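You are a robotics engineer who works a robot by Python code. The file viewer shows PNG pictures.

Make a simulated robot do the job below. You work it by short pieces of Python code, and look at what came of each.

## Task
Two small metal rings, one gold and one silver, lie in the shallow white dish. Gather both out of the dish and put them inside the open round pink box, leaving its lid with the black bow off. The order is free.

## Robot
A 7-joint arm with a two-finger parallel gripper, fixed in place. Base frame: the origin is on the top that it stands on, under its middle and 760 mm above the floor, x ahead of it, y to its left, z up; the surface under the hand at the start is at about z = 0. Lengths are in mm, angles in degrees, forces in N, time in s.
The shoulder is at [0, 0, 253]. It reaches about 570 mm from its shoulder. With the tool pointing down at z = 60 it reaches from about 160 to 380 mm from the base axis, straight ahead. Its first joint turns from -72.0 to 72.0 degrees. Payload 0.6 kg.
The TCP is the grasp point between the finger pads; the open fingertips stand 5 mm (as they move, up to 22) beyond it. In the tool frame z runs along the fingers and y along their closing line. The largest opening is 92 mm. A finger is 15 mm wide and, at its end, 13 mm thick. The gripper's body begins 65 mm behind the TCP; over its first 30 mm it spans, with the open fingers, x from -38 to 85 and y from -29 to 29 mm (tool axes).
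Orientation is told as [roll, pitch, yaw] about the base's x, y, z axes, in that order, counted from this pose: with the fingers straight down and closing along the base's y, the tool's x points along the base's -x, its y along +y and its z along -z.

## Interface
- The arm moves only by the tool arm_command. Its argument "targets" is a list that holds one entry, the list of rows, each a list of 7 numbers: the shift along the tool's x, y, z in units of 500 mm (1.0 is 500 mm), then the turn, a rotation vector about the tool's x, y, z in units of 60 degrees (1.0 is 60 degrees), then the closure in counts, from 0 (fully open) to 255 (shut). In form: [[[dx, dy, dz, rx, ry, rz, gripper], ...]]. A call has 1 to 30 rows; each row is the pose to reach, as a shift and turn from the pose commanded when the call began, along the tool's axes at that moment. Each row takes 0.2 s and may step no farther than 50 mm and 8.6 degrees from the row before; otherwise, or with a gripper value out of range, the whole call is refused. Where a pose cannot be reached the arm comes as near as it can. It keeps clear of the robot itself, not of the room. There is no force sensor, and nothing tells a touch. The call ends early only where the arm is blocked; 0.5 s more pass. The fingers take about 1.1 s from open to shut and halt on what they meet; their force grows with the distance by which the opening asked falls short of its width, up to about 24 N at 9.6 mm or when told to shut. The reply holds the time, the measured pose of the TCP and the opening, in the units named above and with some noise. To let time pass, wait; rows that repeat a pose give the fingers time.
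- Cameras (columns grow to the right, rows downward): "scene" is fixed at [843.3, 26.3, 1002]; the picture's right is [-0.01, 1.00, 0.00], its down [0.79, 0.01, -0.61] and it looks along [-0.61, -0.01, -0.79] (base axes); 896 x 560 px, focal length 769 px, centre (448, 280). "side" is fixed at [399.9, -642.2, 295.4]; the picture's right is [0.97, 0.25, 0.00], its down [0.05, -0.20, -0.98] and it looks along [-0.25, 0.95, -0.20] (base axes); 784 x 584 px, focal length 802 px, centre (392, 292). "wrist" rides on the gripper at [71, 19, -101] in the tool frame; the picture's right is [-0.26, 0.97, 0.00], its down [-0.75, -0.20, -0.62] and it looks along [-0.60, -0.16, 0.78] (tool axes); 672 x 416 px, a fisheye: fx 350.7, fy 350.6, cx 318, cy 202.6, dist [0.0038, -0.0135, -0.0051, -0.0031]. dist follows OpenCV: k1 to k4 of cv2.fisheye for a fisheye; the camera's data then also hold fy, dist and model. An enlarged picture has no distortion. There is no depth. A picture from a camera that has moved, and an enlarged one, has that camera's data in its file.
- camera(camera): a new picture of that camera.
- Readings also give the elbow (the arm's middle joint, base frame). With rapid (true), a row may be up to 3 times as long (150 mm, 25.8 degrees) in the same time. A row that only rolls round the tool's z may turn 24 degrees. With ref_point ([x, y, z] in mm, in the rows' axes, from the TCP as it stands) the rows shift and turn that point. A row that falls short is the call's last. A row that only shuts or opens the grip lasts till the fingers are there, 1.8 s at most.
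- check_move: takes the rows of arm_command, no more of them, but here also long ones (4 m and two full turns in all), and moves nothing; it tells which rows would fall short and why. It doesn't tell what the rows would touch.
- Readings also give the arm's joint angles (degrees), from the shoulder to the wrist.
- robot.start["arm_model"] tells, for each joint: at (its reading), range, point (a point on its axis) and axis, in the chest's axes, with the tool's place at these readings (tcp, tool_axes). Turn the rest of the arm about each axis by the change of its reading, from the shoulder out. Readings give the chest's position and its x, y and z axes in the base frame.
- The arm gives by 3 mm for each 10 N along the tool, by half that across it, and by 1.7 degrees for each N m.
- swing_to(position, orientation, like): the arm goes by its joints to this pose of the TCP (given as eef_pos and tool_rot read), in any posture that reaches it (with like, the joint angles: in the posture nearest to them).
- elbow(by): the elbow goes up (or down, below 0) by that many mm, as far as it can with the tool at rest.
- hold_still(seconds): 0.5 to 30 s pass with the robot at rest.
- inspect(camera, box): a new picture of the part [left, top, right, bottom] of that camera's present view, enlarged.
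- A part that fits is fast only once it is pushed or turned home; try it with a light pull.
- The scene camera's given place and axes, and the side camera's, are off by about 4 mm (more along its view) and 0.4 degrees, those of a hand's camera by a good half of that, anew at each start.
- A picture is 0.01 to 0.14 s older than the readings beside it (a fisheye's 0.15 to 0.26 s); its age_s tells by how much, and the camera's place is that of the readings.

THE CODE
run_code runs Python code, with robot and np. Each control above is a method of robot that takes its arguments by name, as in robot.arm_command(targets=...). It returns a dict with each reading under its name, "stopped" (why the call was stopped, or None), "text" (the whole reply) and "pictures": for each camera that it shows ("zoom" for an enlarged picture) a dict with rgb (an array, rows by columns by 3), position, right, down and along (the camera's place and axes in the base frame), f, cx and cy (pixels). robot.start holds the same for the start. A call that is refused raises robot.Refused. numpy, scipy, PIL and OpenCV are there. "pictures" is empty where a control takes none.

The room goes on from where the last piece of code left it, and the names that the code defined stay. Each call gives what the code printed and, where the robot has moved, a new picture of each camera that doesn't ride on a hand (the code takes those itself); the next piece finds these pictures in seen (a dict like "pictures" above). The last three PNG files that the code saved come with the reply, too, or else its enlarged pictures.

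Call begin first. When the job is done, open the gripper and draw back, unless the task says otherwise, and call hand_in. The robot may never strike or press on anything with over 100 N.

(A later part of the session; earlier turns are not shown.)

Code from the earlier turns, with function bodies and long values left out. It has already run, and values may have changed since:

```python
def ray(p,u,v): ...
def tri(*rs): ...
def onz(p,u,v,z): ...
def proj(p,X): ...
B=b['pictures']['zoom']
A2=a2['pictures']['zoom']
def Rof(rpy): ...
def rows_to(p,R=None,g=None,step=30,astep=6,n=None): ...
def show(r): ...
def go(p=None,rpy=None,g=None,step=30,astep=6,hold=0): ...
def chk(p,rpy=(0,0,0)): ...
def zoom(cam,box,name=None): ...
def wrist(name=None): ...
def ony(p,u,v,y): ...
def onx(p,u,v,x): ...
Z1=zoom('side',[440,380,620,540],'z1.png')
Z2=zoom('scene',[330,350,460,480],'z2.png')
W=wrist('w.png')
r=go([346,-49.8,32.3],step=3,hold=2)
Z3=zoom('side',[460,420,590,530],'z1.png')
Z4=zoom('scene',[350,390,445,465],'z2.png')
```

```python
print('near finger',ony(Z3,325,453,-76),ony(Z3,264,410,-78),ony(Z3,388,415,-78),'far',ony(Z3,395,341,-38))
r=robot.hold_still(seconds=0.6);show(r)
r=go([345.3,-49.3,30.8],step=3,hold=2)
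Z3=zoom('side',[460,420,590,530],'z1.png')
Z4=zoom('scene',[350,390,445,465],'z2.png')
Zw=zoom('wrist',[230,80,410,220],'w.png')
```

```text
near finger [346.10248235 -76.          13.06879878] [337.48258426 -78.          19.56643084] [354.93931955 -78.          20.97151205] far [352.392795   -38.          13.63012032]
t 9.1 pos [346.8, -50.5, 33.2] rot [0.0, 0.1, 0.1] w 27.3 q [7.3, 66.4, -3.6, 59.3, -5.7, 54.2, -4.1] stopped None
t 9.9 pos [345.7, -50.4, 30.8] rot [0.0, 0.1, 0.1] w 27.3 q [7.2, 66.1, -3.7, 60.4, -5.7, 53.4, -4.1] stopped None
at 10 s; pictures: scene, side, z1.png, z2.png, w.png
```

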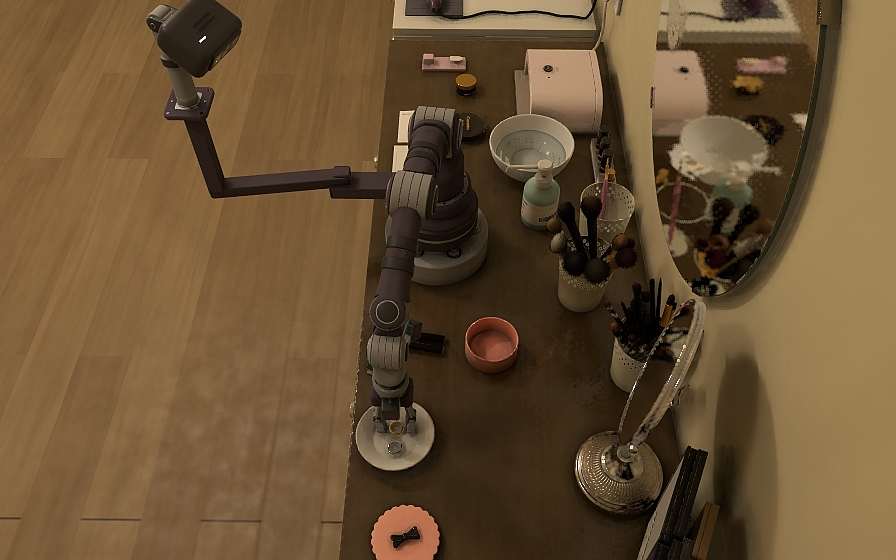

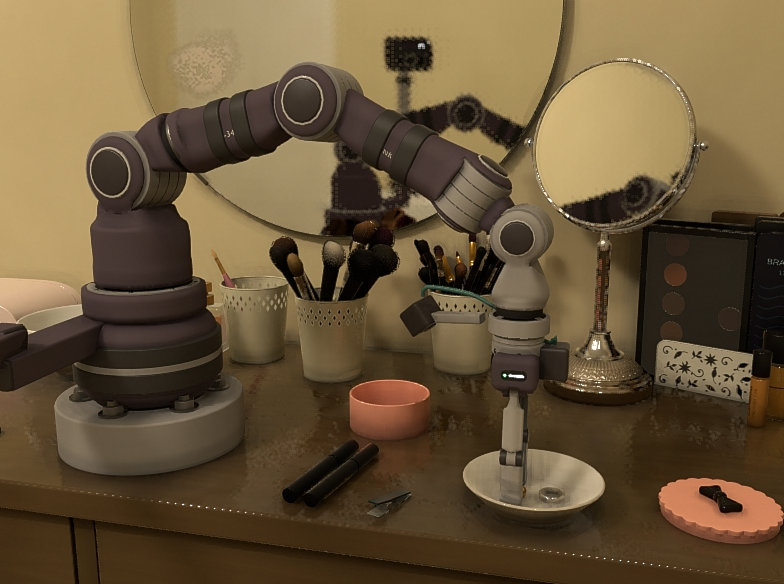

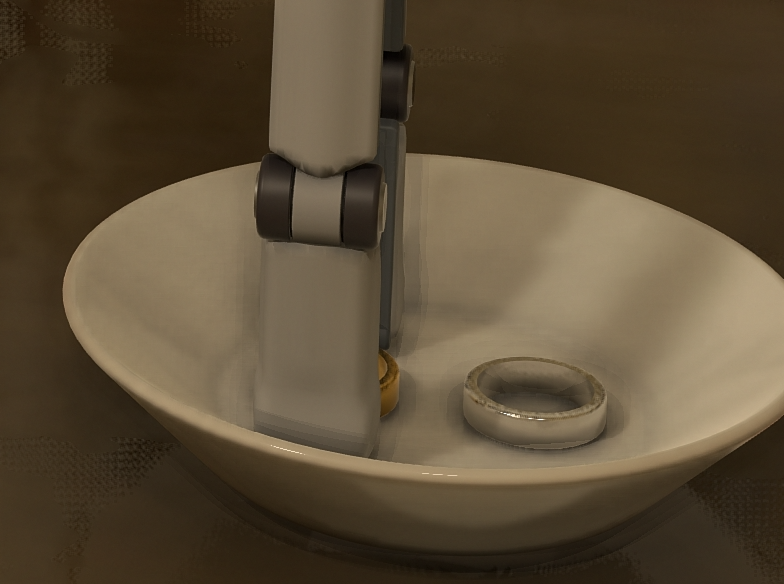

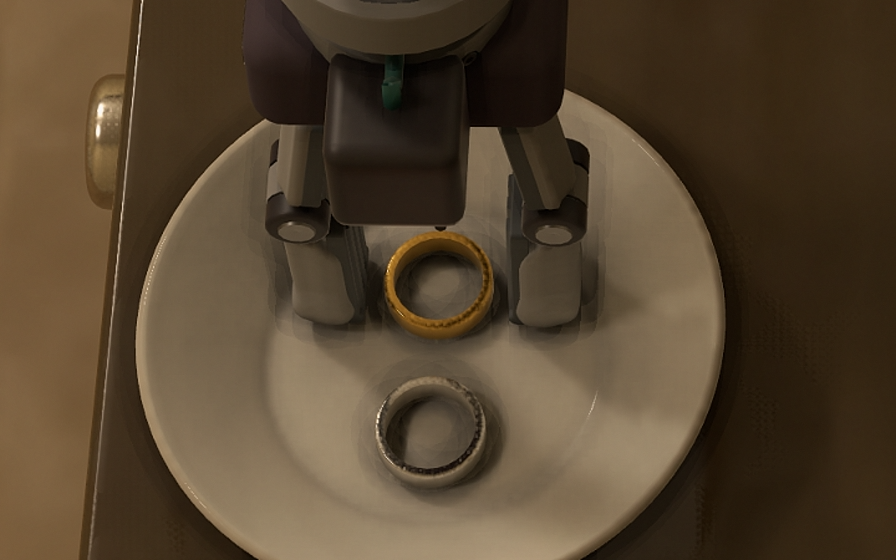

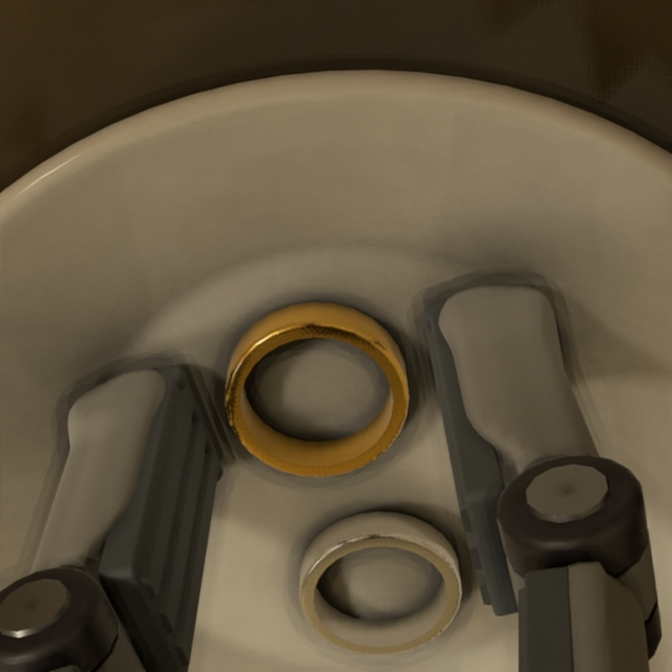

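```python
print('far',ony(Z3,385,348,-37))
r=go(g=212,hold=3)
Z4=zoom('scene',[350,390,445,465],'z2.png')
r=go([345.3,-49.3,50],step=5,hold=1)
Z3=zoom('side',[460,420,590,530],'z1.png')
Zw=zoom('wrist',[230,80,410,220],'w.png')
```

```text
far [350.86101132 -37.          11.85318919]
t 11.3 pos [345.8, -50.3, 30.9] rot [0.0, 0.1, 0.1] w 21.4 q [7.1, 66.1, -3.7, 60.4, -5.7, 53.4, -4.1] stopped None
t 12.6 pos [346.3, -49.5, 49.5] rot [0.0, 0.2, 0.1] w 21.4 q [7.0, 62.9, -3.6, 60.8, -5.7, 56.3, -3.9] stopped None
at 13 s; pictures: scene, side, z2.png, z1.png, w.png
```

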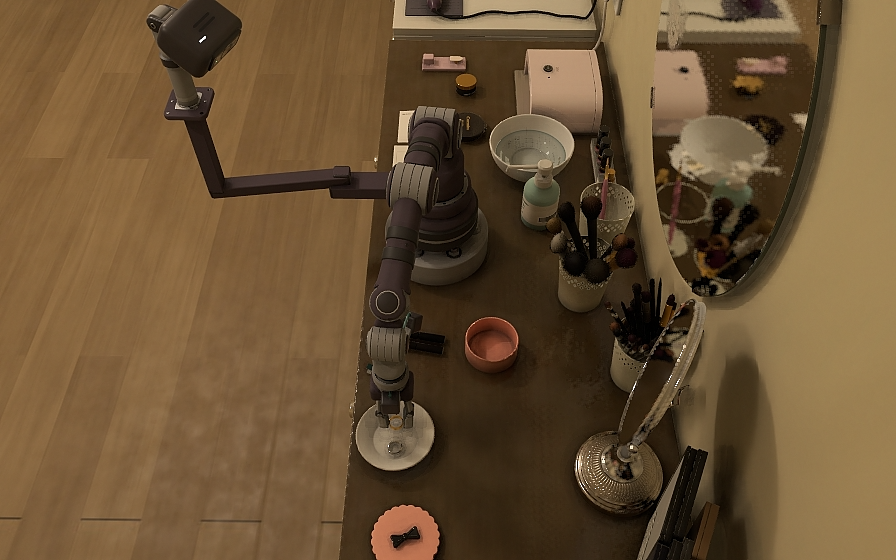

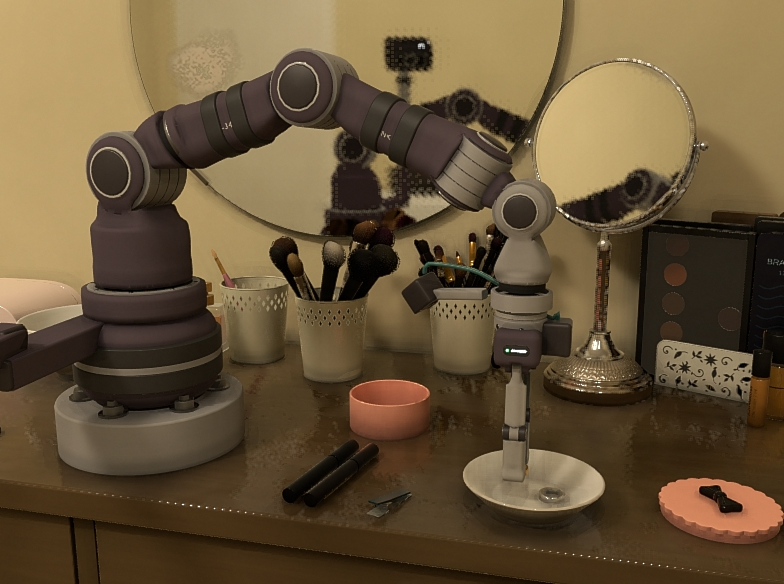

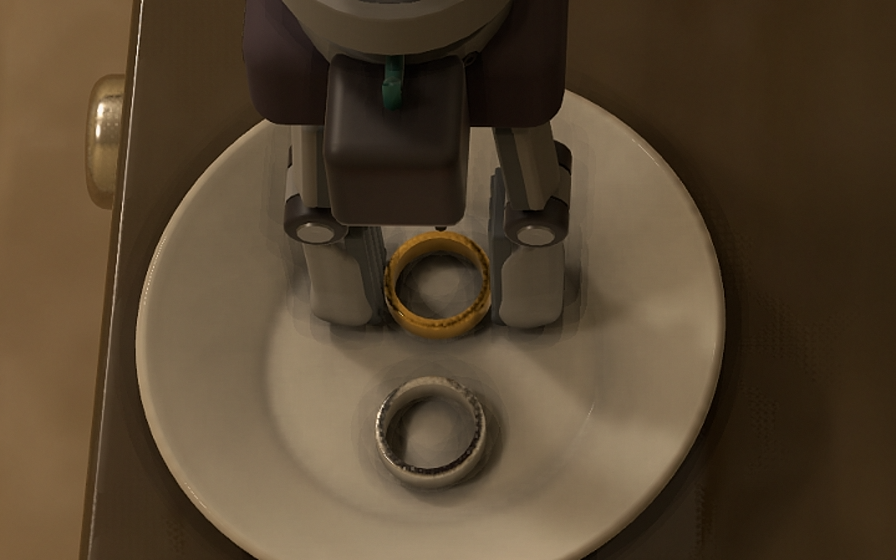

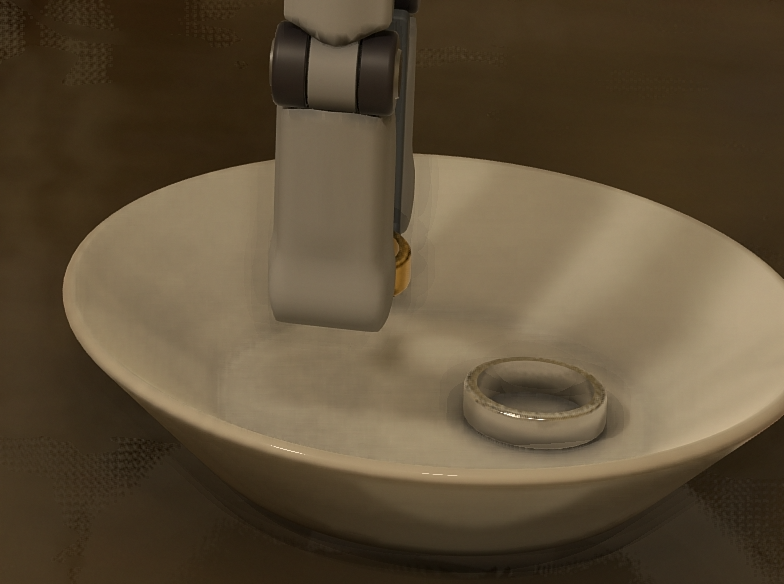

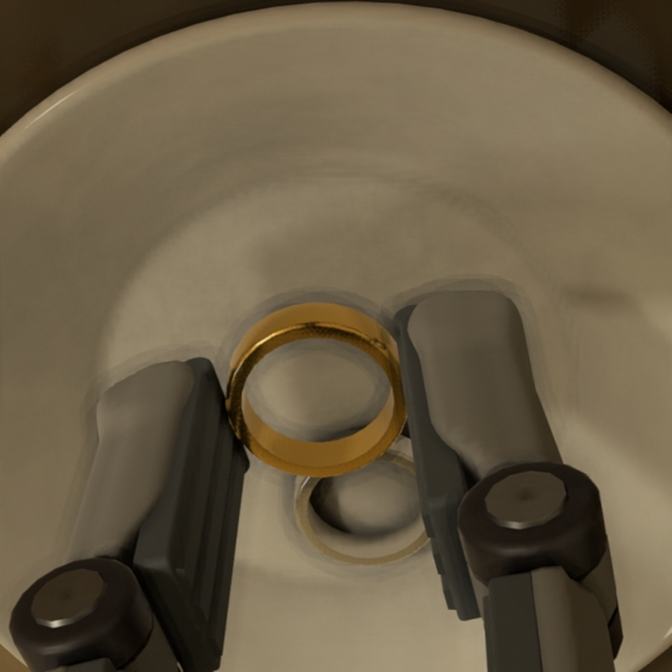

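```python
print('far inner rim',onz(A2,425,113,36.9),'near inner rim',onz(A2,435,376,36.9),onz(A2,271,244,36.9),onz(A2,588,244,36.9))
xf=onz(A2,425,113,36.9)[0]
print('floor',onx(A2,425,185,xf),'outer bottom',onx(A2,432,455,onz(A2,435,383,36.9)[0]))
r=go([345.3,-49.3,95],step=12)
r=go([197,87.5,95],step=18,hold=1)
Z3=zoom('side',[310,300,470,460],'z1.png')
Z4=zoom('scene',[440,280,550,390],'z2.png')
W=wrist('w.png')
```

```text
far inner rim [167.48562077  85.67369869  36.9       ] near inner rim [243.15735523  86.18904285  36.9       ] [206.32552667  47.65170589  36.9       ] [205.55445508 123.98779239  36.9       ]
floor [167.48562077  87.0721188    5.44106063] outer bottom [245.09060021  86.92786855   4.10604863]
t 13.9 pos [345.1, -48.6, 95.4] rot [0.0, 0.1, 0.1] w 21.4 q [7.1, 54.9, -3.3, 61.6, -6.0, 63.4, -3.6] stopped None
t 16.8 pos [198.0, 86.3, 92.5] rot [0.0, 0.1, 0.1] w 21.4 q [-16.5, 21.6, 9.4, 124.3, 4.2, 34.2, 22.9] stopped None
at 17 s; pictures: scene, side, z1.png, z2.png, w.png
```

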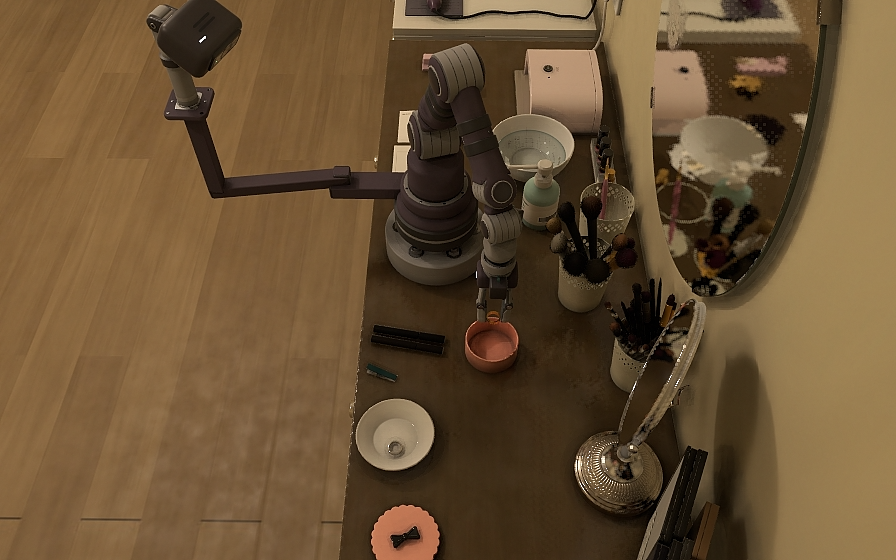

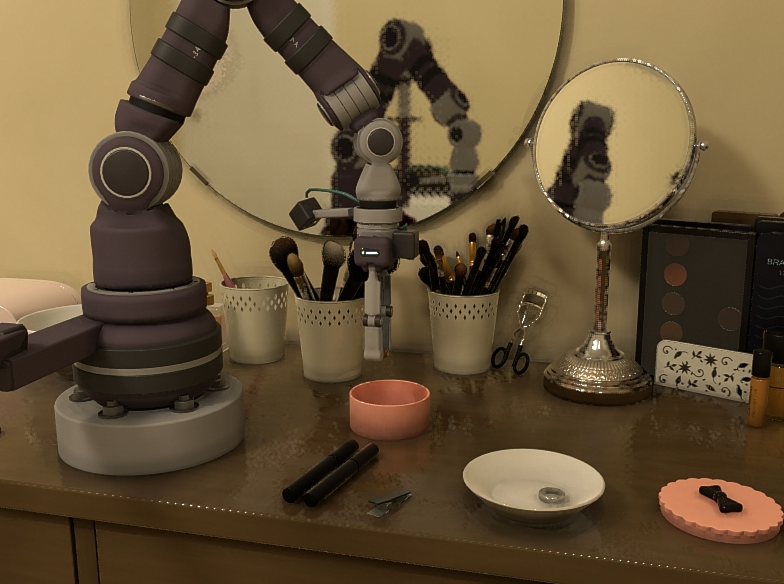

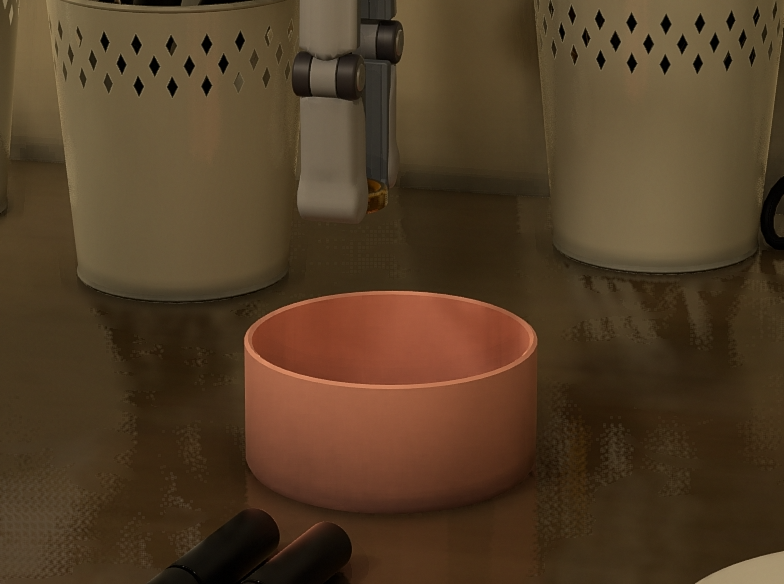

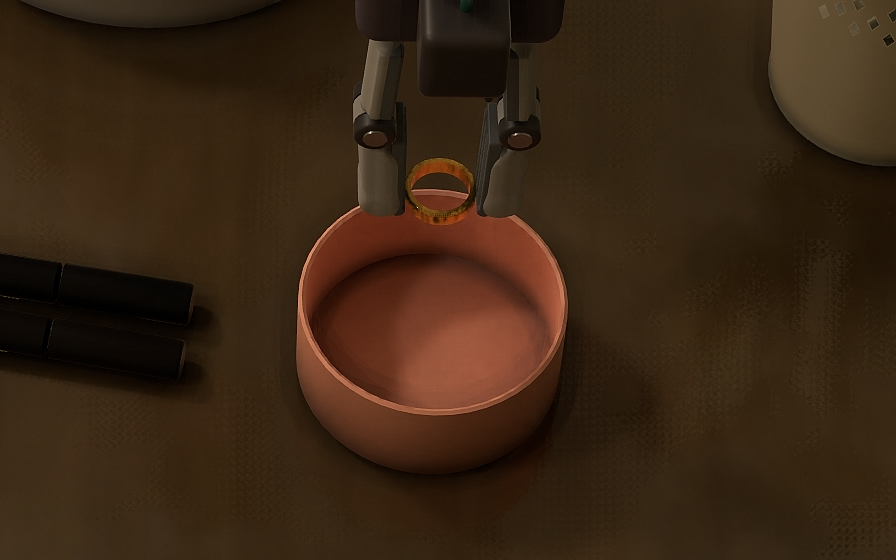

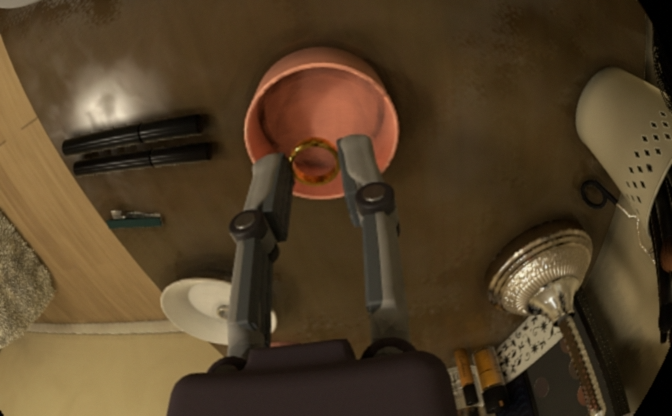

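```python
print('ring top',tri(ray(Z4,440,186),ray(Z3,361,188)), 'finger',ony(Z3,330,221,65))
print('rim by wrist',[onz(W,u,v,36.9) for u,v in [(245,128),(399,125),(322,198),(318,63)]])
r=go([197,87.5,52],step=9,hold=2)
Z3=zoom('side',[310,330,470,460],'z1.png')
Z4=zoom('scene',[440,290,550,390],'z2.png')
Zw=zoom('wrist',[190,30,450,260],'w.png')
```

```text
ring top (array([197.01142918,  86.30664098,  79.28470579]), [2.27, 2.27]) finger [196.35008767  65.          74.82128619]
rim by wrist [array([191.28876823,  51.70326525,  36.9       ]), array([209.95159239, 127.28966469,  36.9       ]), array([245.05906635,  77.69310611,  36.9       ]), array([168.93091391,  96.10343097,  36.9       ])]
t 18.3 pos [198.0, 87.5, 50.2] rot [0.0, 0.1, 0.1] w 21.4 q [-17.2, 32.8, 8.8, 124.3, 5.1, 23.1, 22.6] stopped None
at 18 s; pictures: scene, side, z1.png, z2.png, w.png
```

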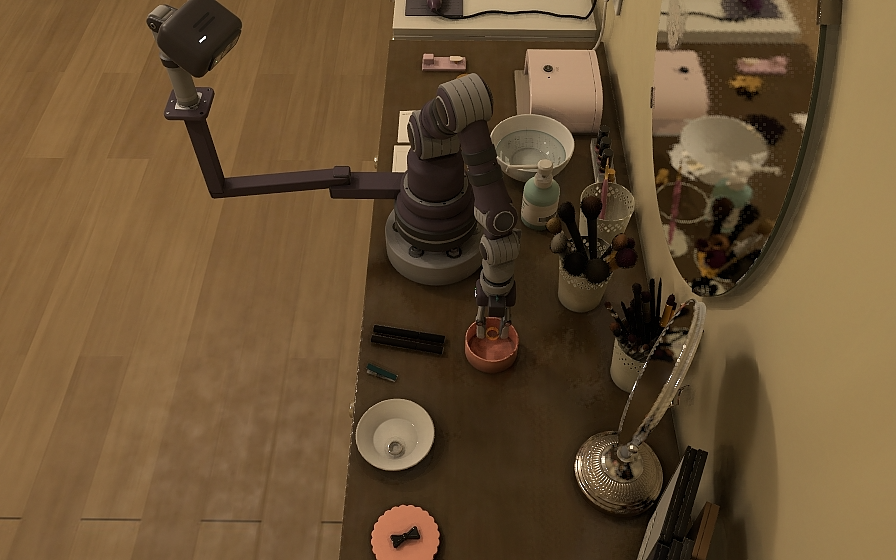

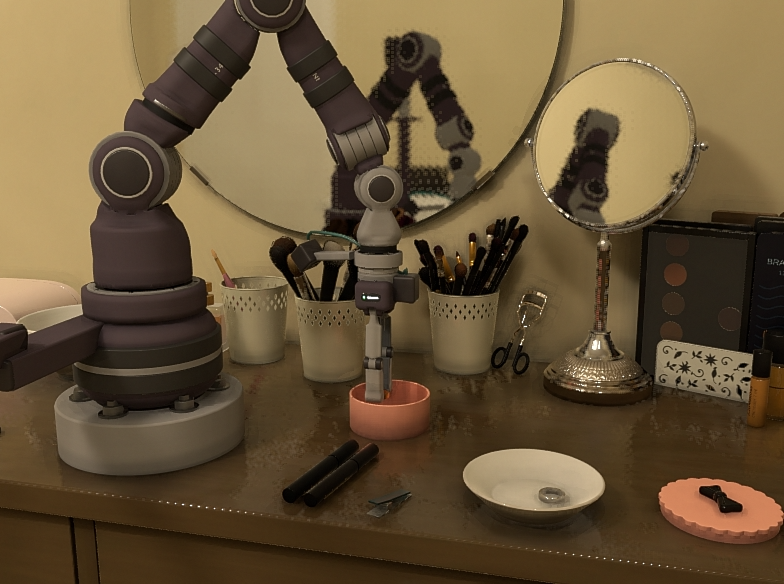

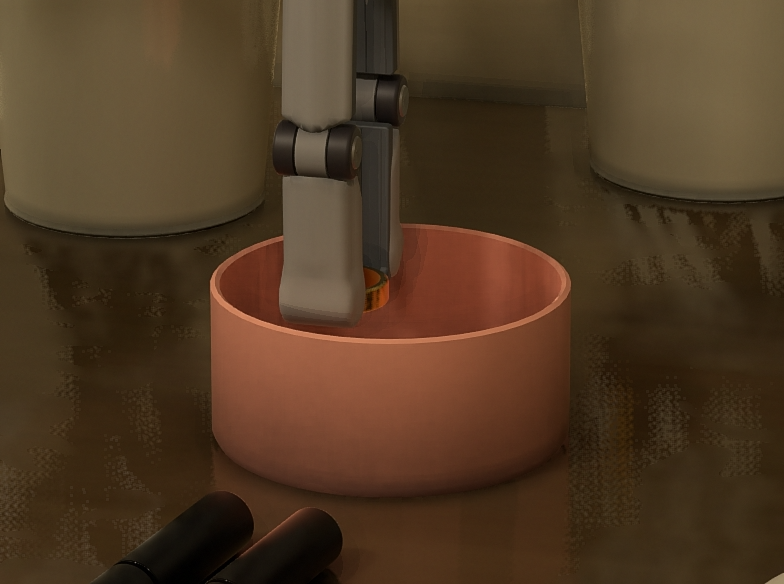

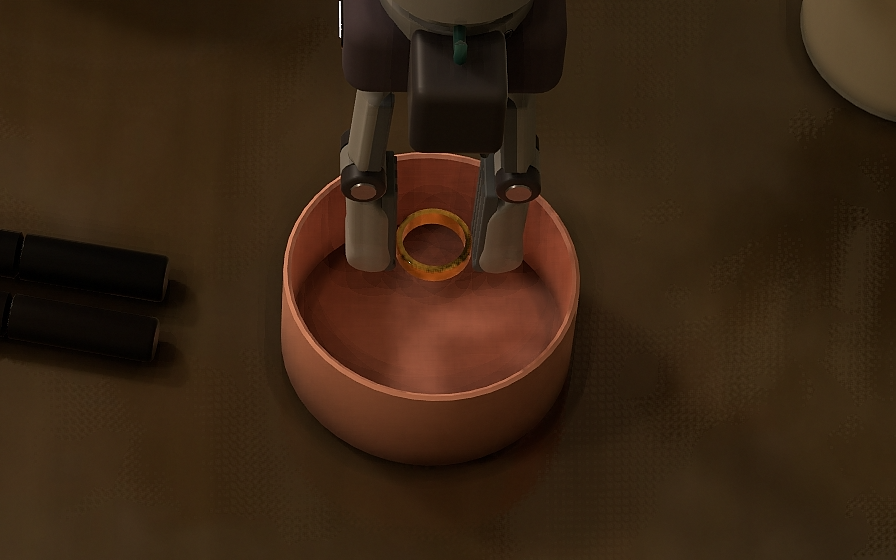

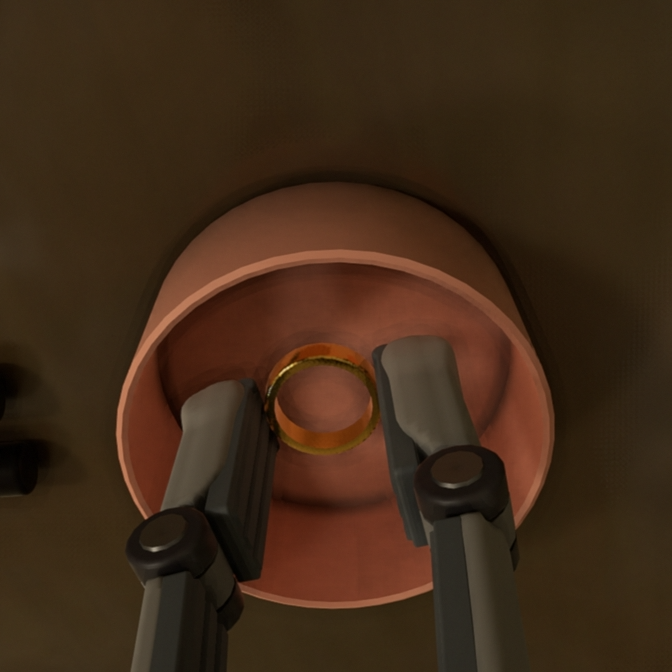

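```python
print('finger',ony(Z3,320,324,65),'ring',tri(ray(Z4,433,238),ray(Z3,351,277)))
print('floor by wrist',[onz(Zw,u,v,5) for u,v in [(159,365),(511,362),(335,508),(335,266)]])
print('rim by wrist',[onz(Zw,u,v,36.9) for u,v in [(124,430),(547,425),(335,601),(335,263)]])
r=go([195.5,87,34],step=6,hold=1)
r=go([195.5,87,26.5],step=2.5,hold=2)
Z3=zoom('side',[310,330,470,460],'z1.png')
Z4=zoom('scene',[455,305,530,380],'z2.png')
Zw=zoom('wrist',[220,70,420,250],'w.png')
```

```text
finger [197.09617728  65.          33.17717567] ring (array([196.55928056,  86.52246171,  37.70045977]), [1.8, 1.8])
floor by wrist [array([197.87175771,  50.11758512,   5.        ]), array([216.92859496, 123.29197355,   5.        ]), array([246.48943019,  76.32165692,   5.        ]), array([186.32357508,  92.40278036,   5.        ])]
rim by wrist [array([193.15705224,  51.20040727,  36.9       ]), array([211.92016981, 124.65763666,  36.9       ]), array([245.84329003,  76.37053581,  36.9       ]), array([172.92382769,  95.86044205,  36.9       ])]
t 19.5 pos [195.8, 86.4, 33.4] rot [0.0, 0.1, 0.1] w 21.4 q [-17.5, 37.6, 8.5, 124.5, 5.4, 18.2, 22.6] stopped None
t 20.5 pos [195.4, 86.5, 26.0] rot [0.0, 0.2, 0.1] w 21.4 q [-17.7, 39.5, 8.4, 124.1, 5.5, 16.7, 22.6] stopped None
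at 21 s; pictures: scene, side, z1.png, z2.png, w.png
```

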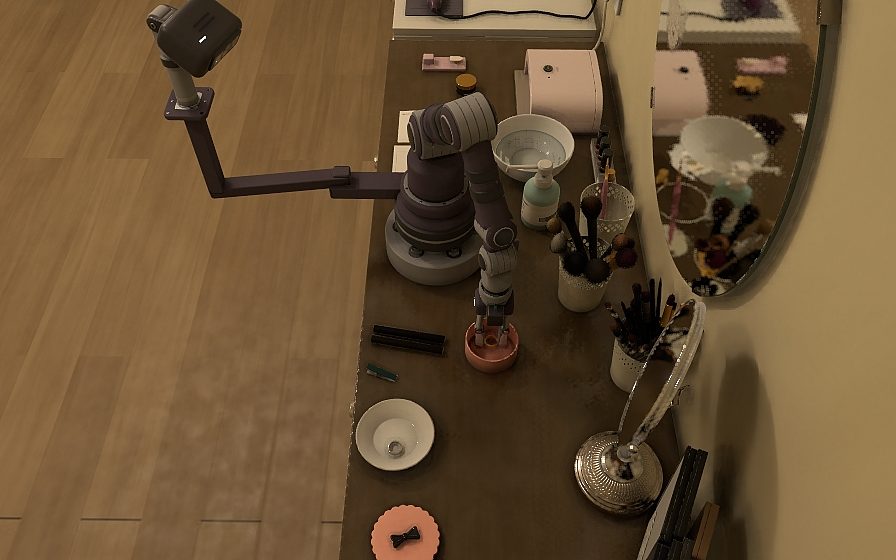

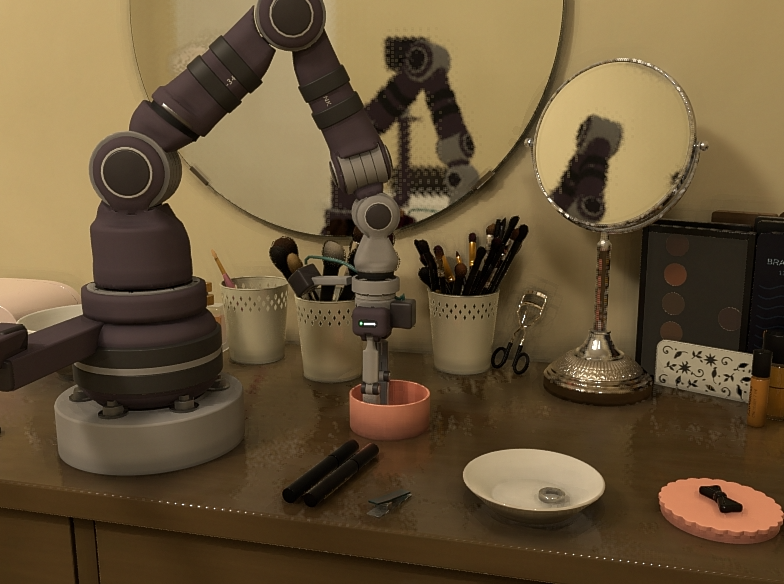

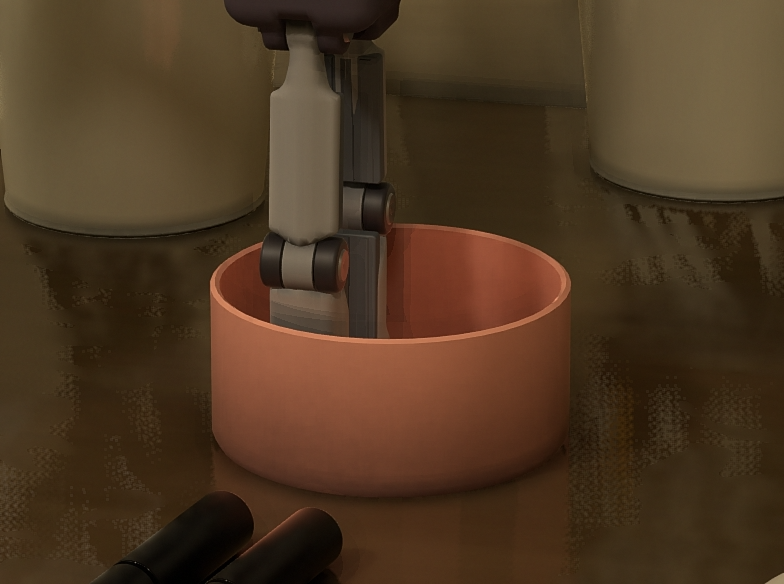

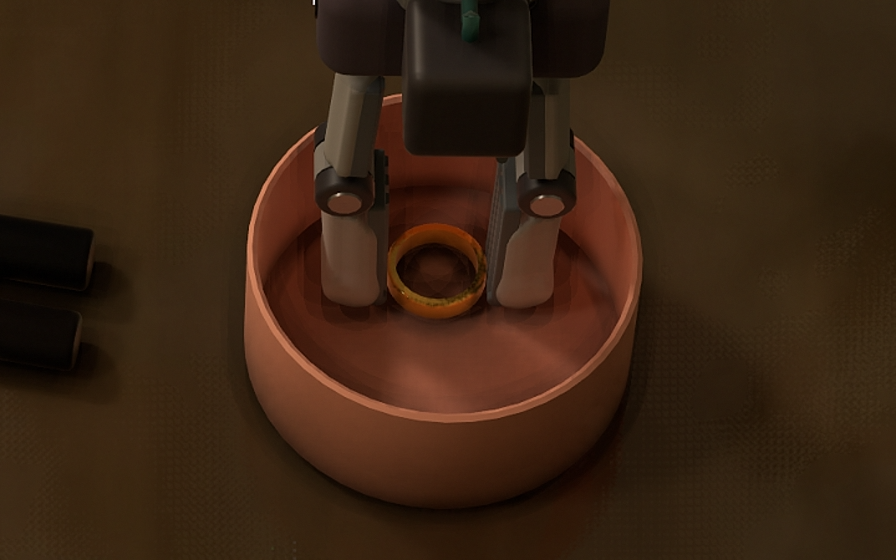

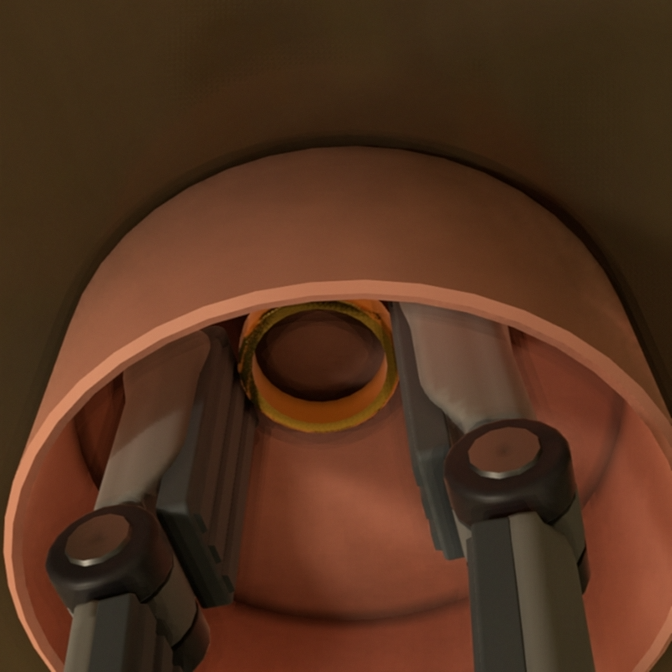

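```python
r=go([195.5,87,24],step=1.5,hold=2)
Z4a=zoom('scene',[455,305,530,380],'z1.png')
r=go(g=183,hold=3)
Z4=zoom('scene',[455,305,530,380],'z2.png')
r=go([195.5,87,60],step=7)
r=go([195.5,87,100],step=15)
Z5=zoom('scene',[455,305,530,380],'z3.png')
```

```text
t 21.4 pos [195.2, 87.1, 26.5] rot [0.0, 0.2, 0.1] w 21.4 q [-17.6, 39.6, 8.3, 123.8, 5.5, 16.9, 22.4] stopped None
t 22.8 pos [195.6, 87.4, 26.2] rot [0.0, 0.2, 0.1] w 25.5 q [-17.6, 39.8, 8.3, 123.8, 5.5, 16.7, 22.5] stopped None
t 24.6 pos [196.0, 88.5, 59.4] rot [0.0, 0.2, 0.1] w 25.5 q [-17.0, 30.2, 9.1, 125.4, 5.0, 24.7, 22.8] stopped None
t 25.8 pos [195.9, 87.2, 100.7] rot [0.0, 0.2, 0.1] w 25.5 q [-16.2, 19.5, 9.7, 124.6, 3.9, 36.1, 23.0] stopped None
at 26 s; pictures: scene, side, z1.png, z2.png, z3.png
```

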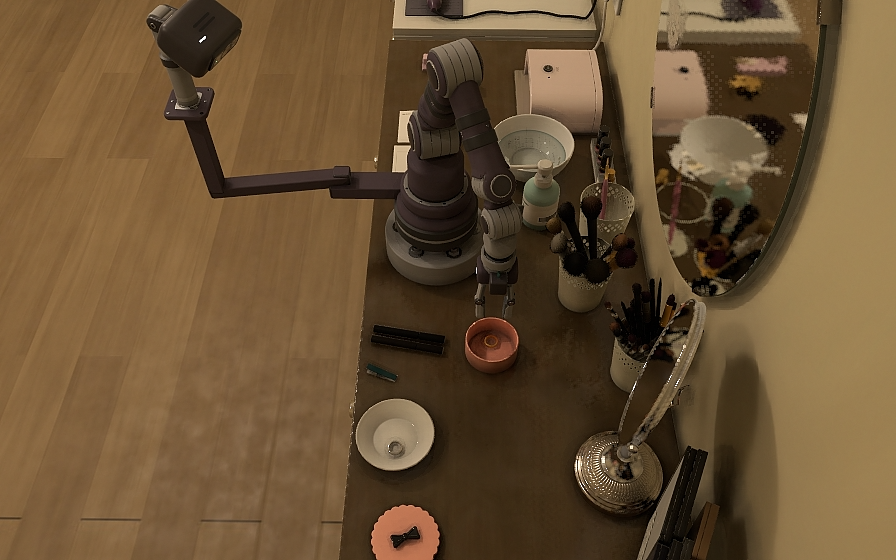

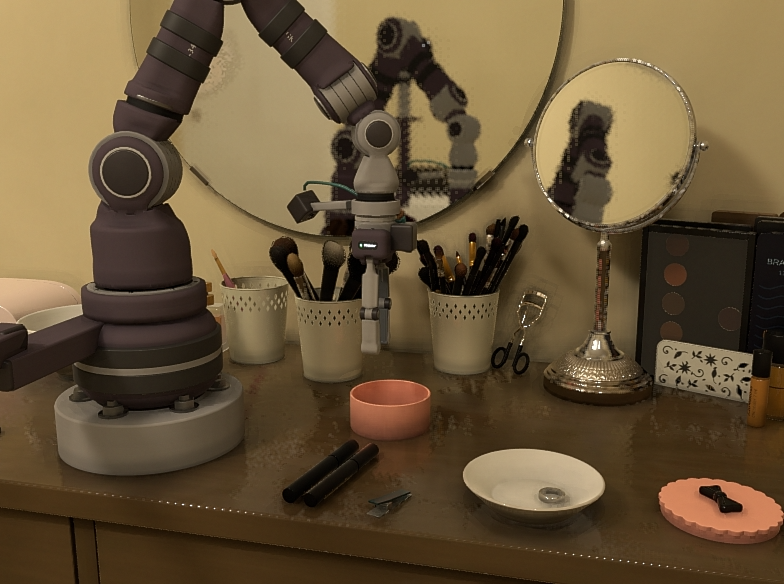

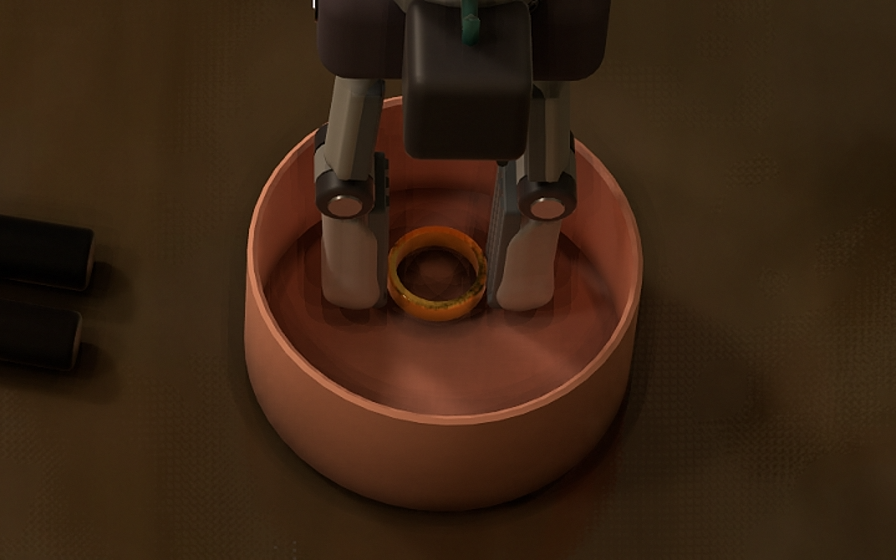

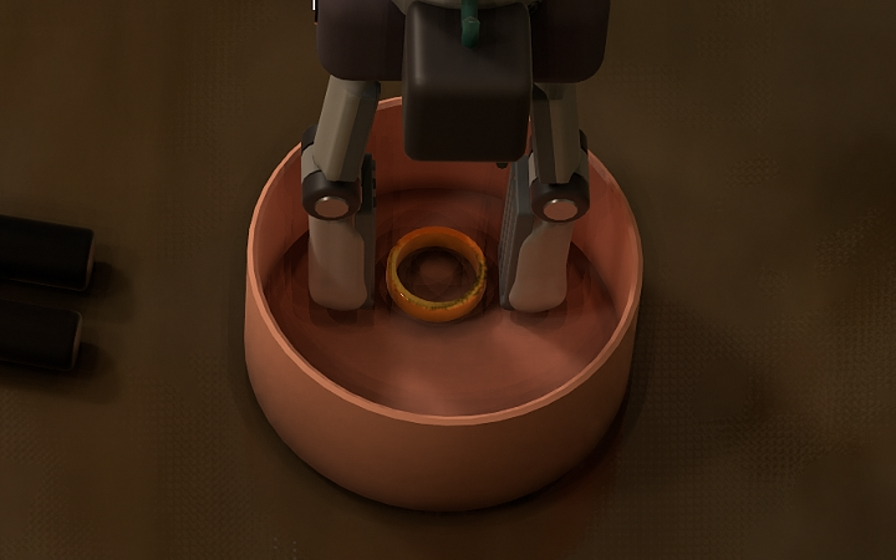

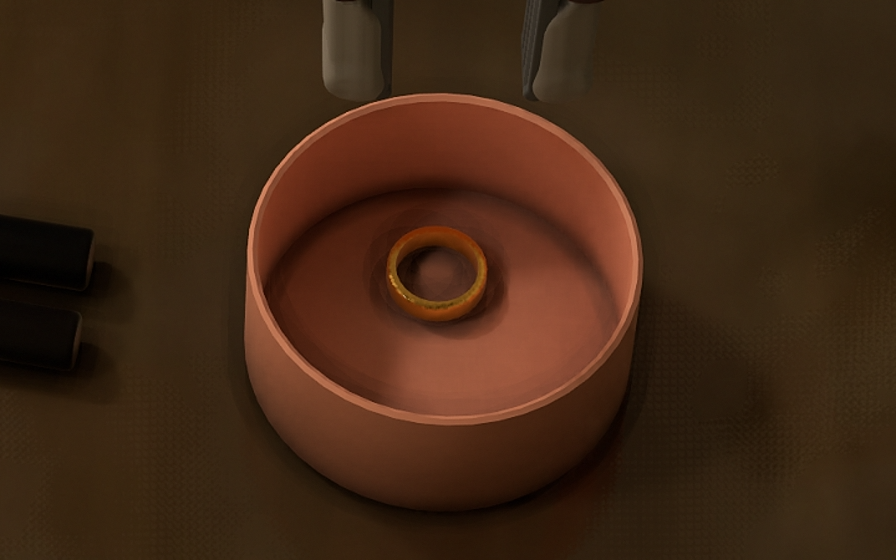

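```python
r=go([372,-49.5,90],g=172,step=25)
r=go([375.7,-49.5,60],g=180,step=10,hold=1)
r=go([375.7,-49.5,41],step=6,hold=2)
Zw=zoom('wrist',[230,80,410,220],'w.png')
Z3=zoom('side',[480,420,610,530],'z1.png')
Z4=zoom('scene',[350,400,445,475],'z2.png')
```

```text
t 28.5 pos [372.1, -49.6, 90.5] rot [0.0, 0.2, 0.1] w 29.6 q [7.8, 69.6, -1.2, 34.2, -4.9, 76.2, -3.5] stopped None
t 29.7 pos [376.3, -48.6, 59.9] rot [0.0, 0.2, 0.1] w 26.9 q [7.7, 77.6, -1.1, 27.5, -4.1, 75.0, -3.9] stopped None
t 31.3 pos [374.7, -48.9, 41.4] rot [0.0, 0.2, 0.1] w 26.9 q [7.7, 80.7, -1.2, 26.9, -4.0, 72.5, -4.0] stopped None
at 31 s; pictures: scene, side, w.png, z1.png, z2.png
```

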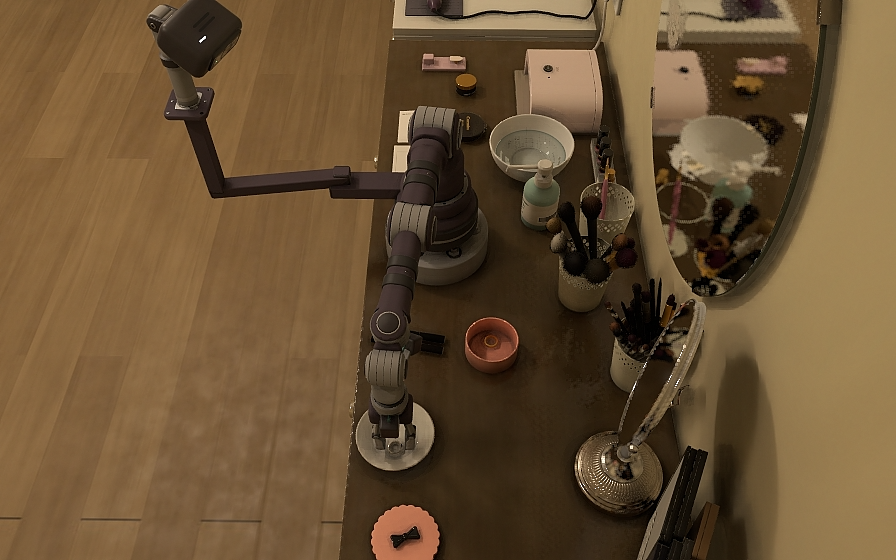

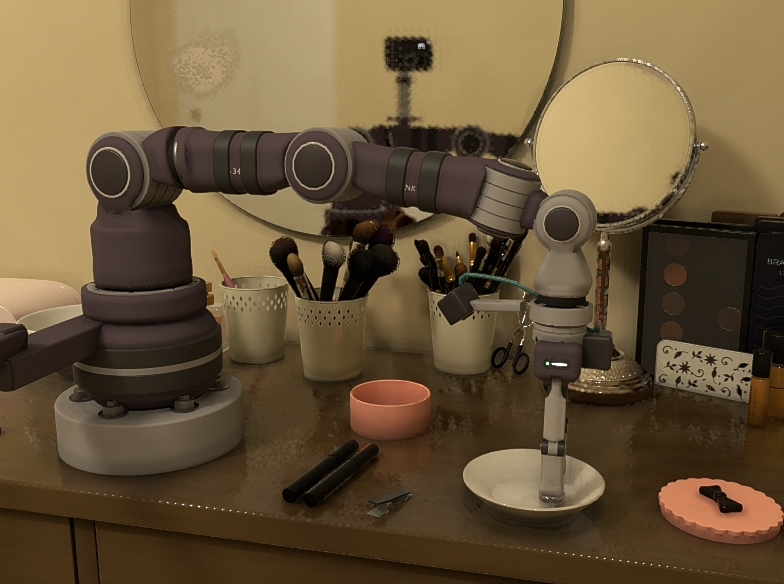

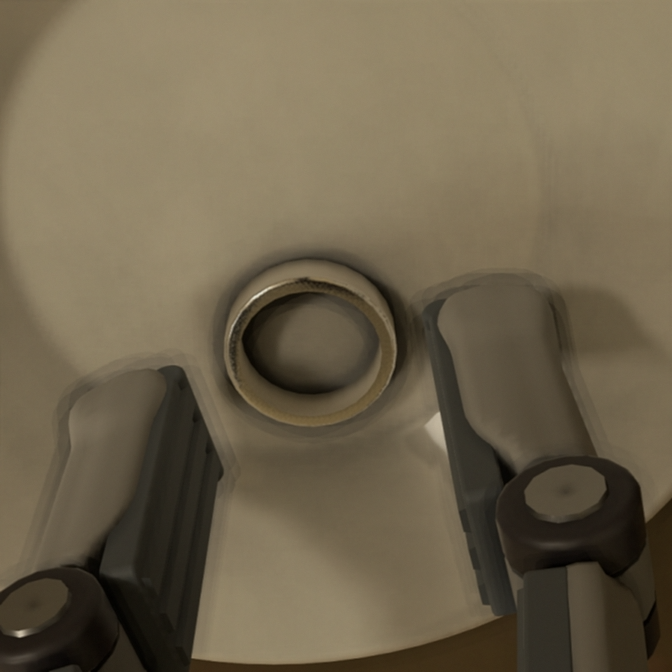

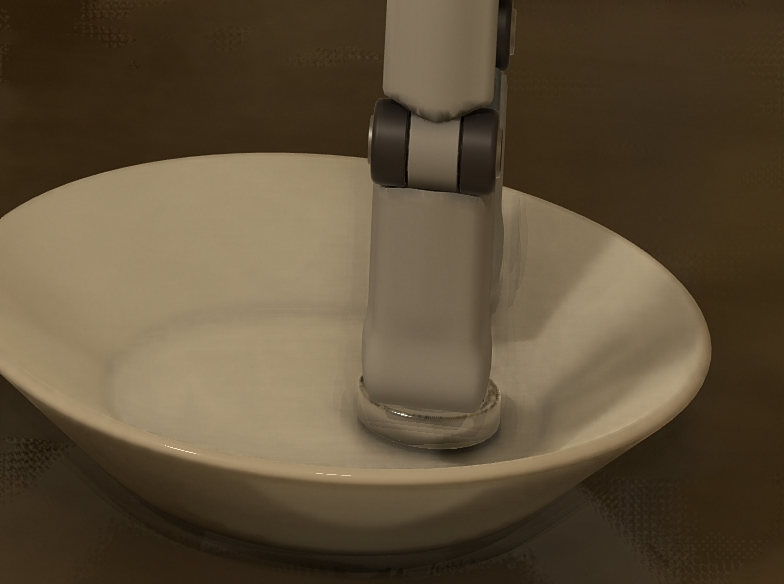

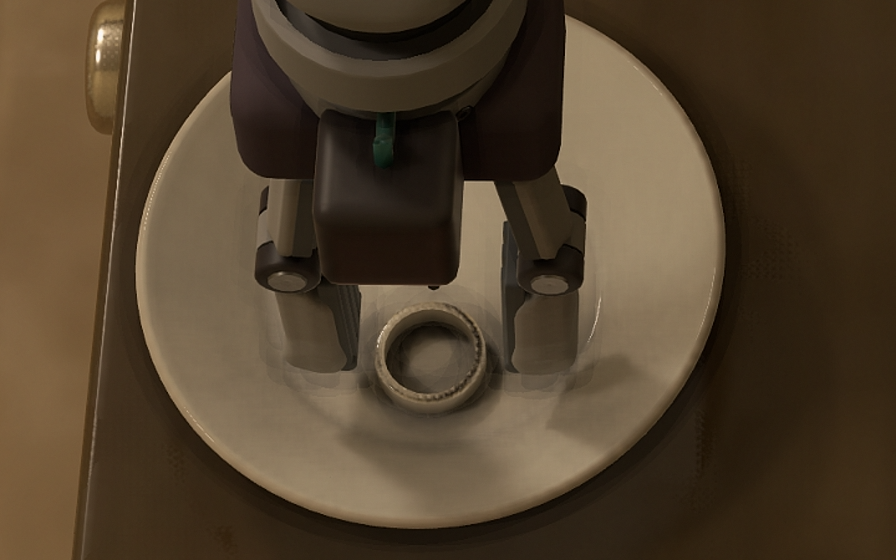

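```python
print('near finger',ony(Z3,422,410,-75))
r=go([375.7,-49.9,31.3],step=2.5,hold=2)
Zw=zoom('wrist',[230,80,410,220],'w.png')
Z3=zoom('side',[480,420,610,530],'z1.png')
Z4=zoom('scene',[350,400,445,475],'z2.png')
```

```text
near finger [374.15993535 -75.          22.69463252]
t 32.5 pos [375.4, -51.0, 31.4] rot [0.0, 0.2, 0.1] w 26.9 q [7.9, 85.3, -0.9, 20.8, -3.3, 74.1, -4.8] stopped None
at 33 s; pictures: scene, side, w.png, z1.png, z2.png
```

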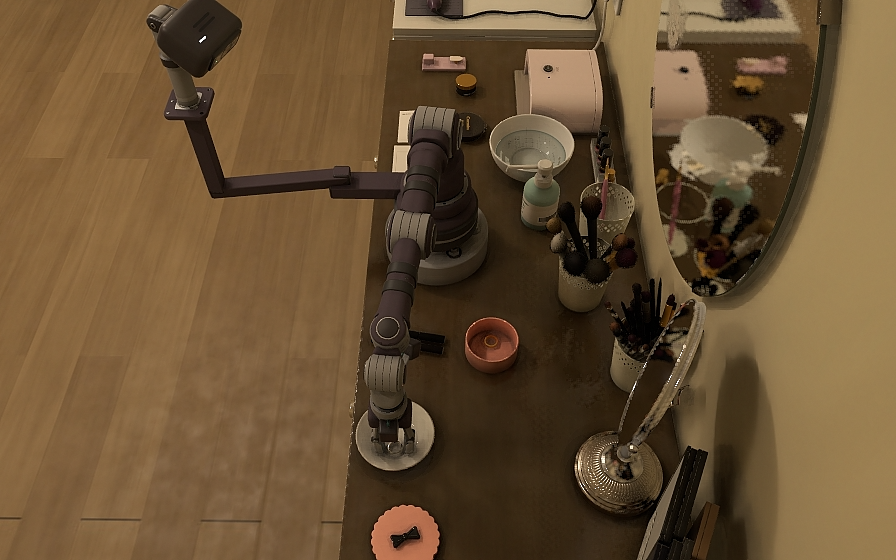

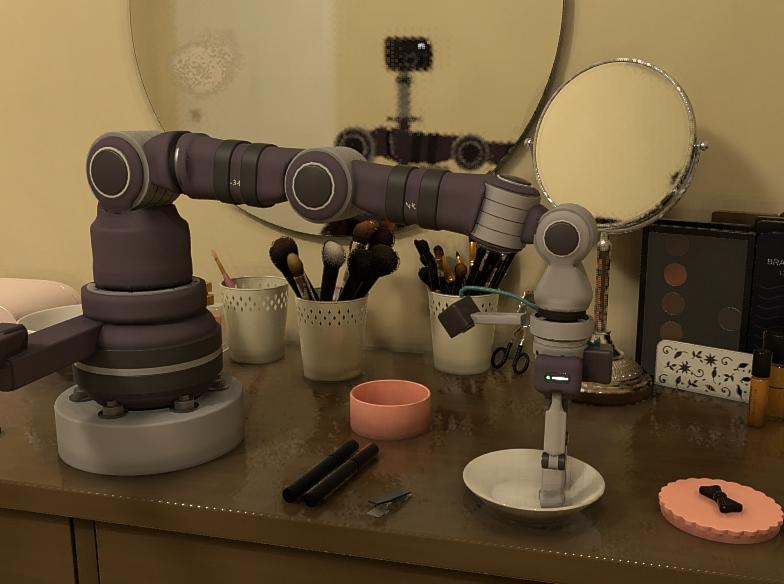

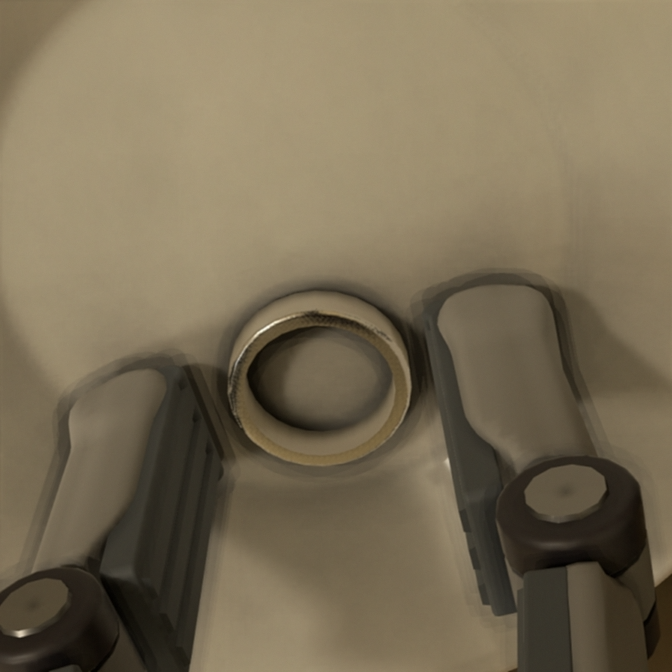

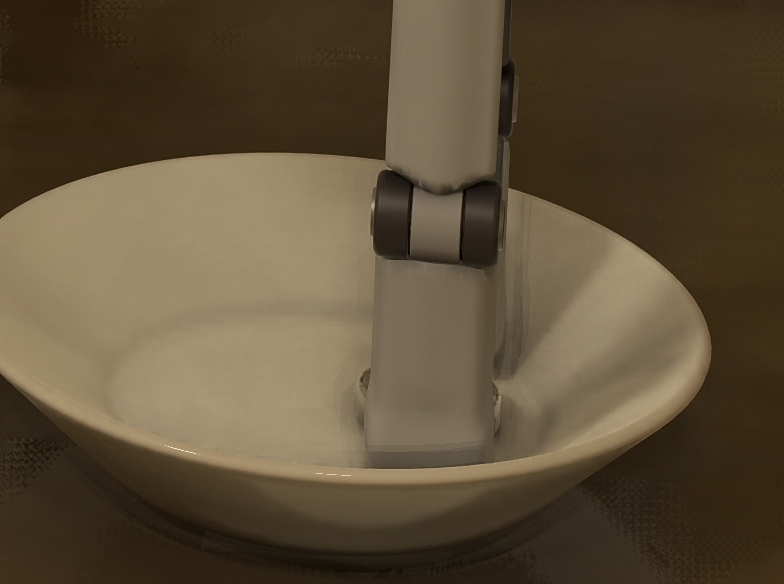

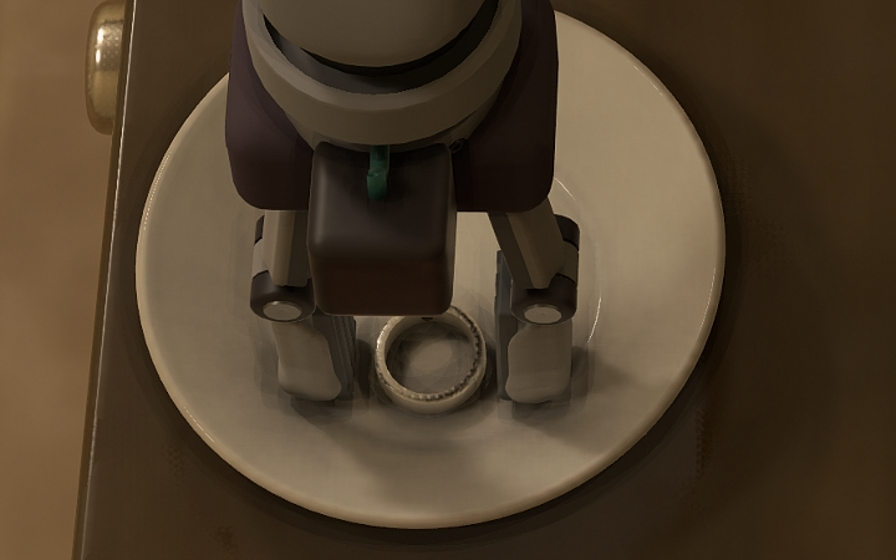

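```python
r=go(g=212,hold=3)
r=go([375,-49.9,52],step=5,hold=1)
Z3=zoom('side',[480,420,610,530],'z1.png')
Zw=zoom('wrist',[230,80,410,220],'w.png')
```

```text
t 33.9 pos [375.4, -50.9, 31.0] rot [0.0, 0.2, 0.1] w 21.4 q [7.9, 85.4, -0.9, 20.8, -3.3, 74.0, -4.8] stopped None
t 35.9 pos [375.1, -49.0, 50.7] rot [0.0, 0.1, 0.1] w 15.3 q [7.7, 78.1, -1.3, 29.3, -4.2, 72.7, -3.9] stopped None
at 36 s; pictures: scene, side, z1.png, w.png
```

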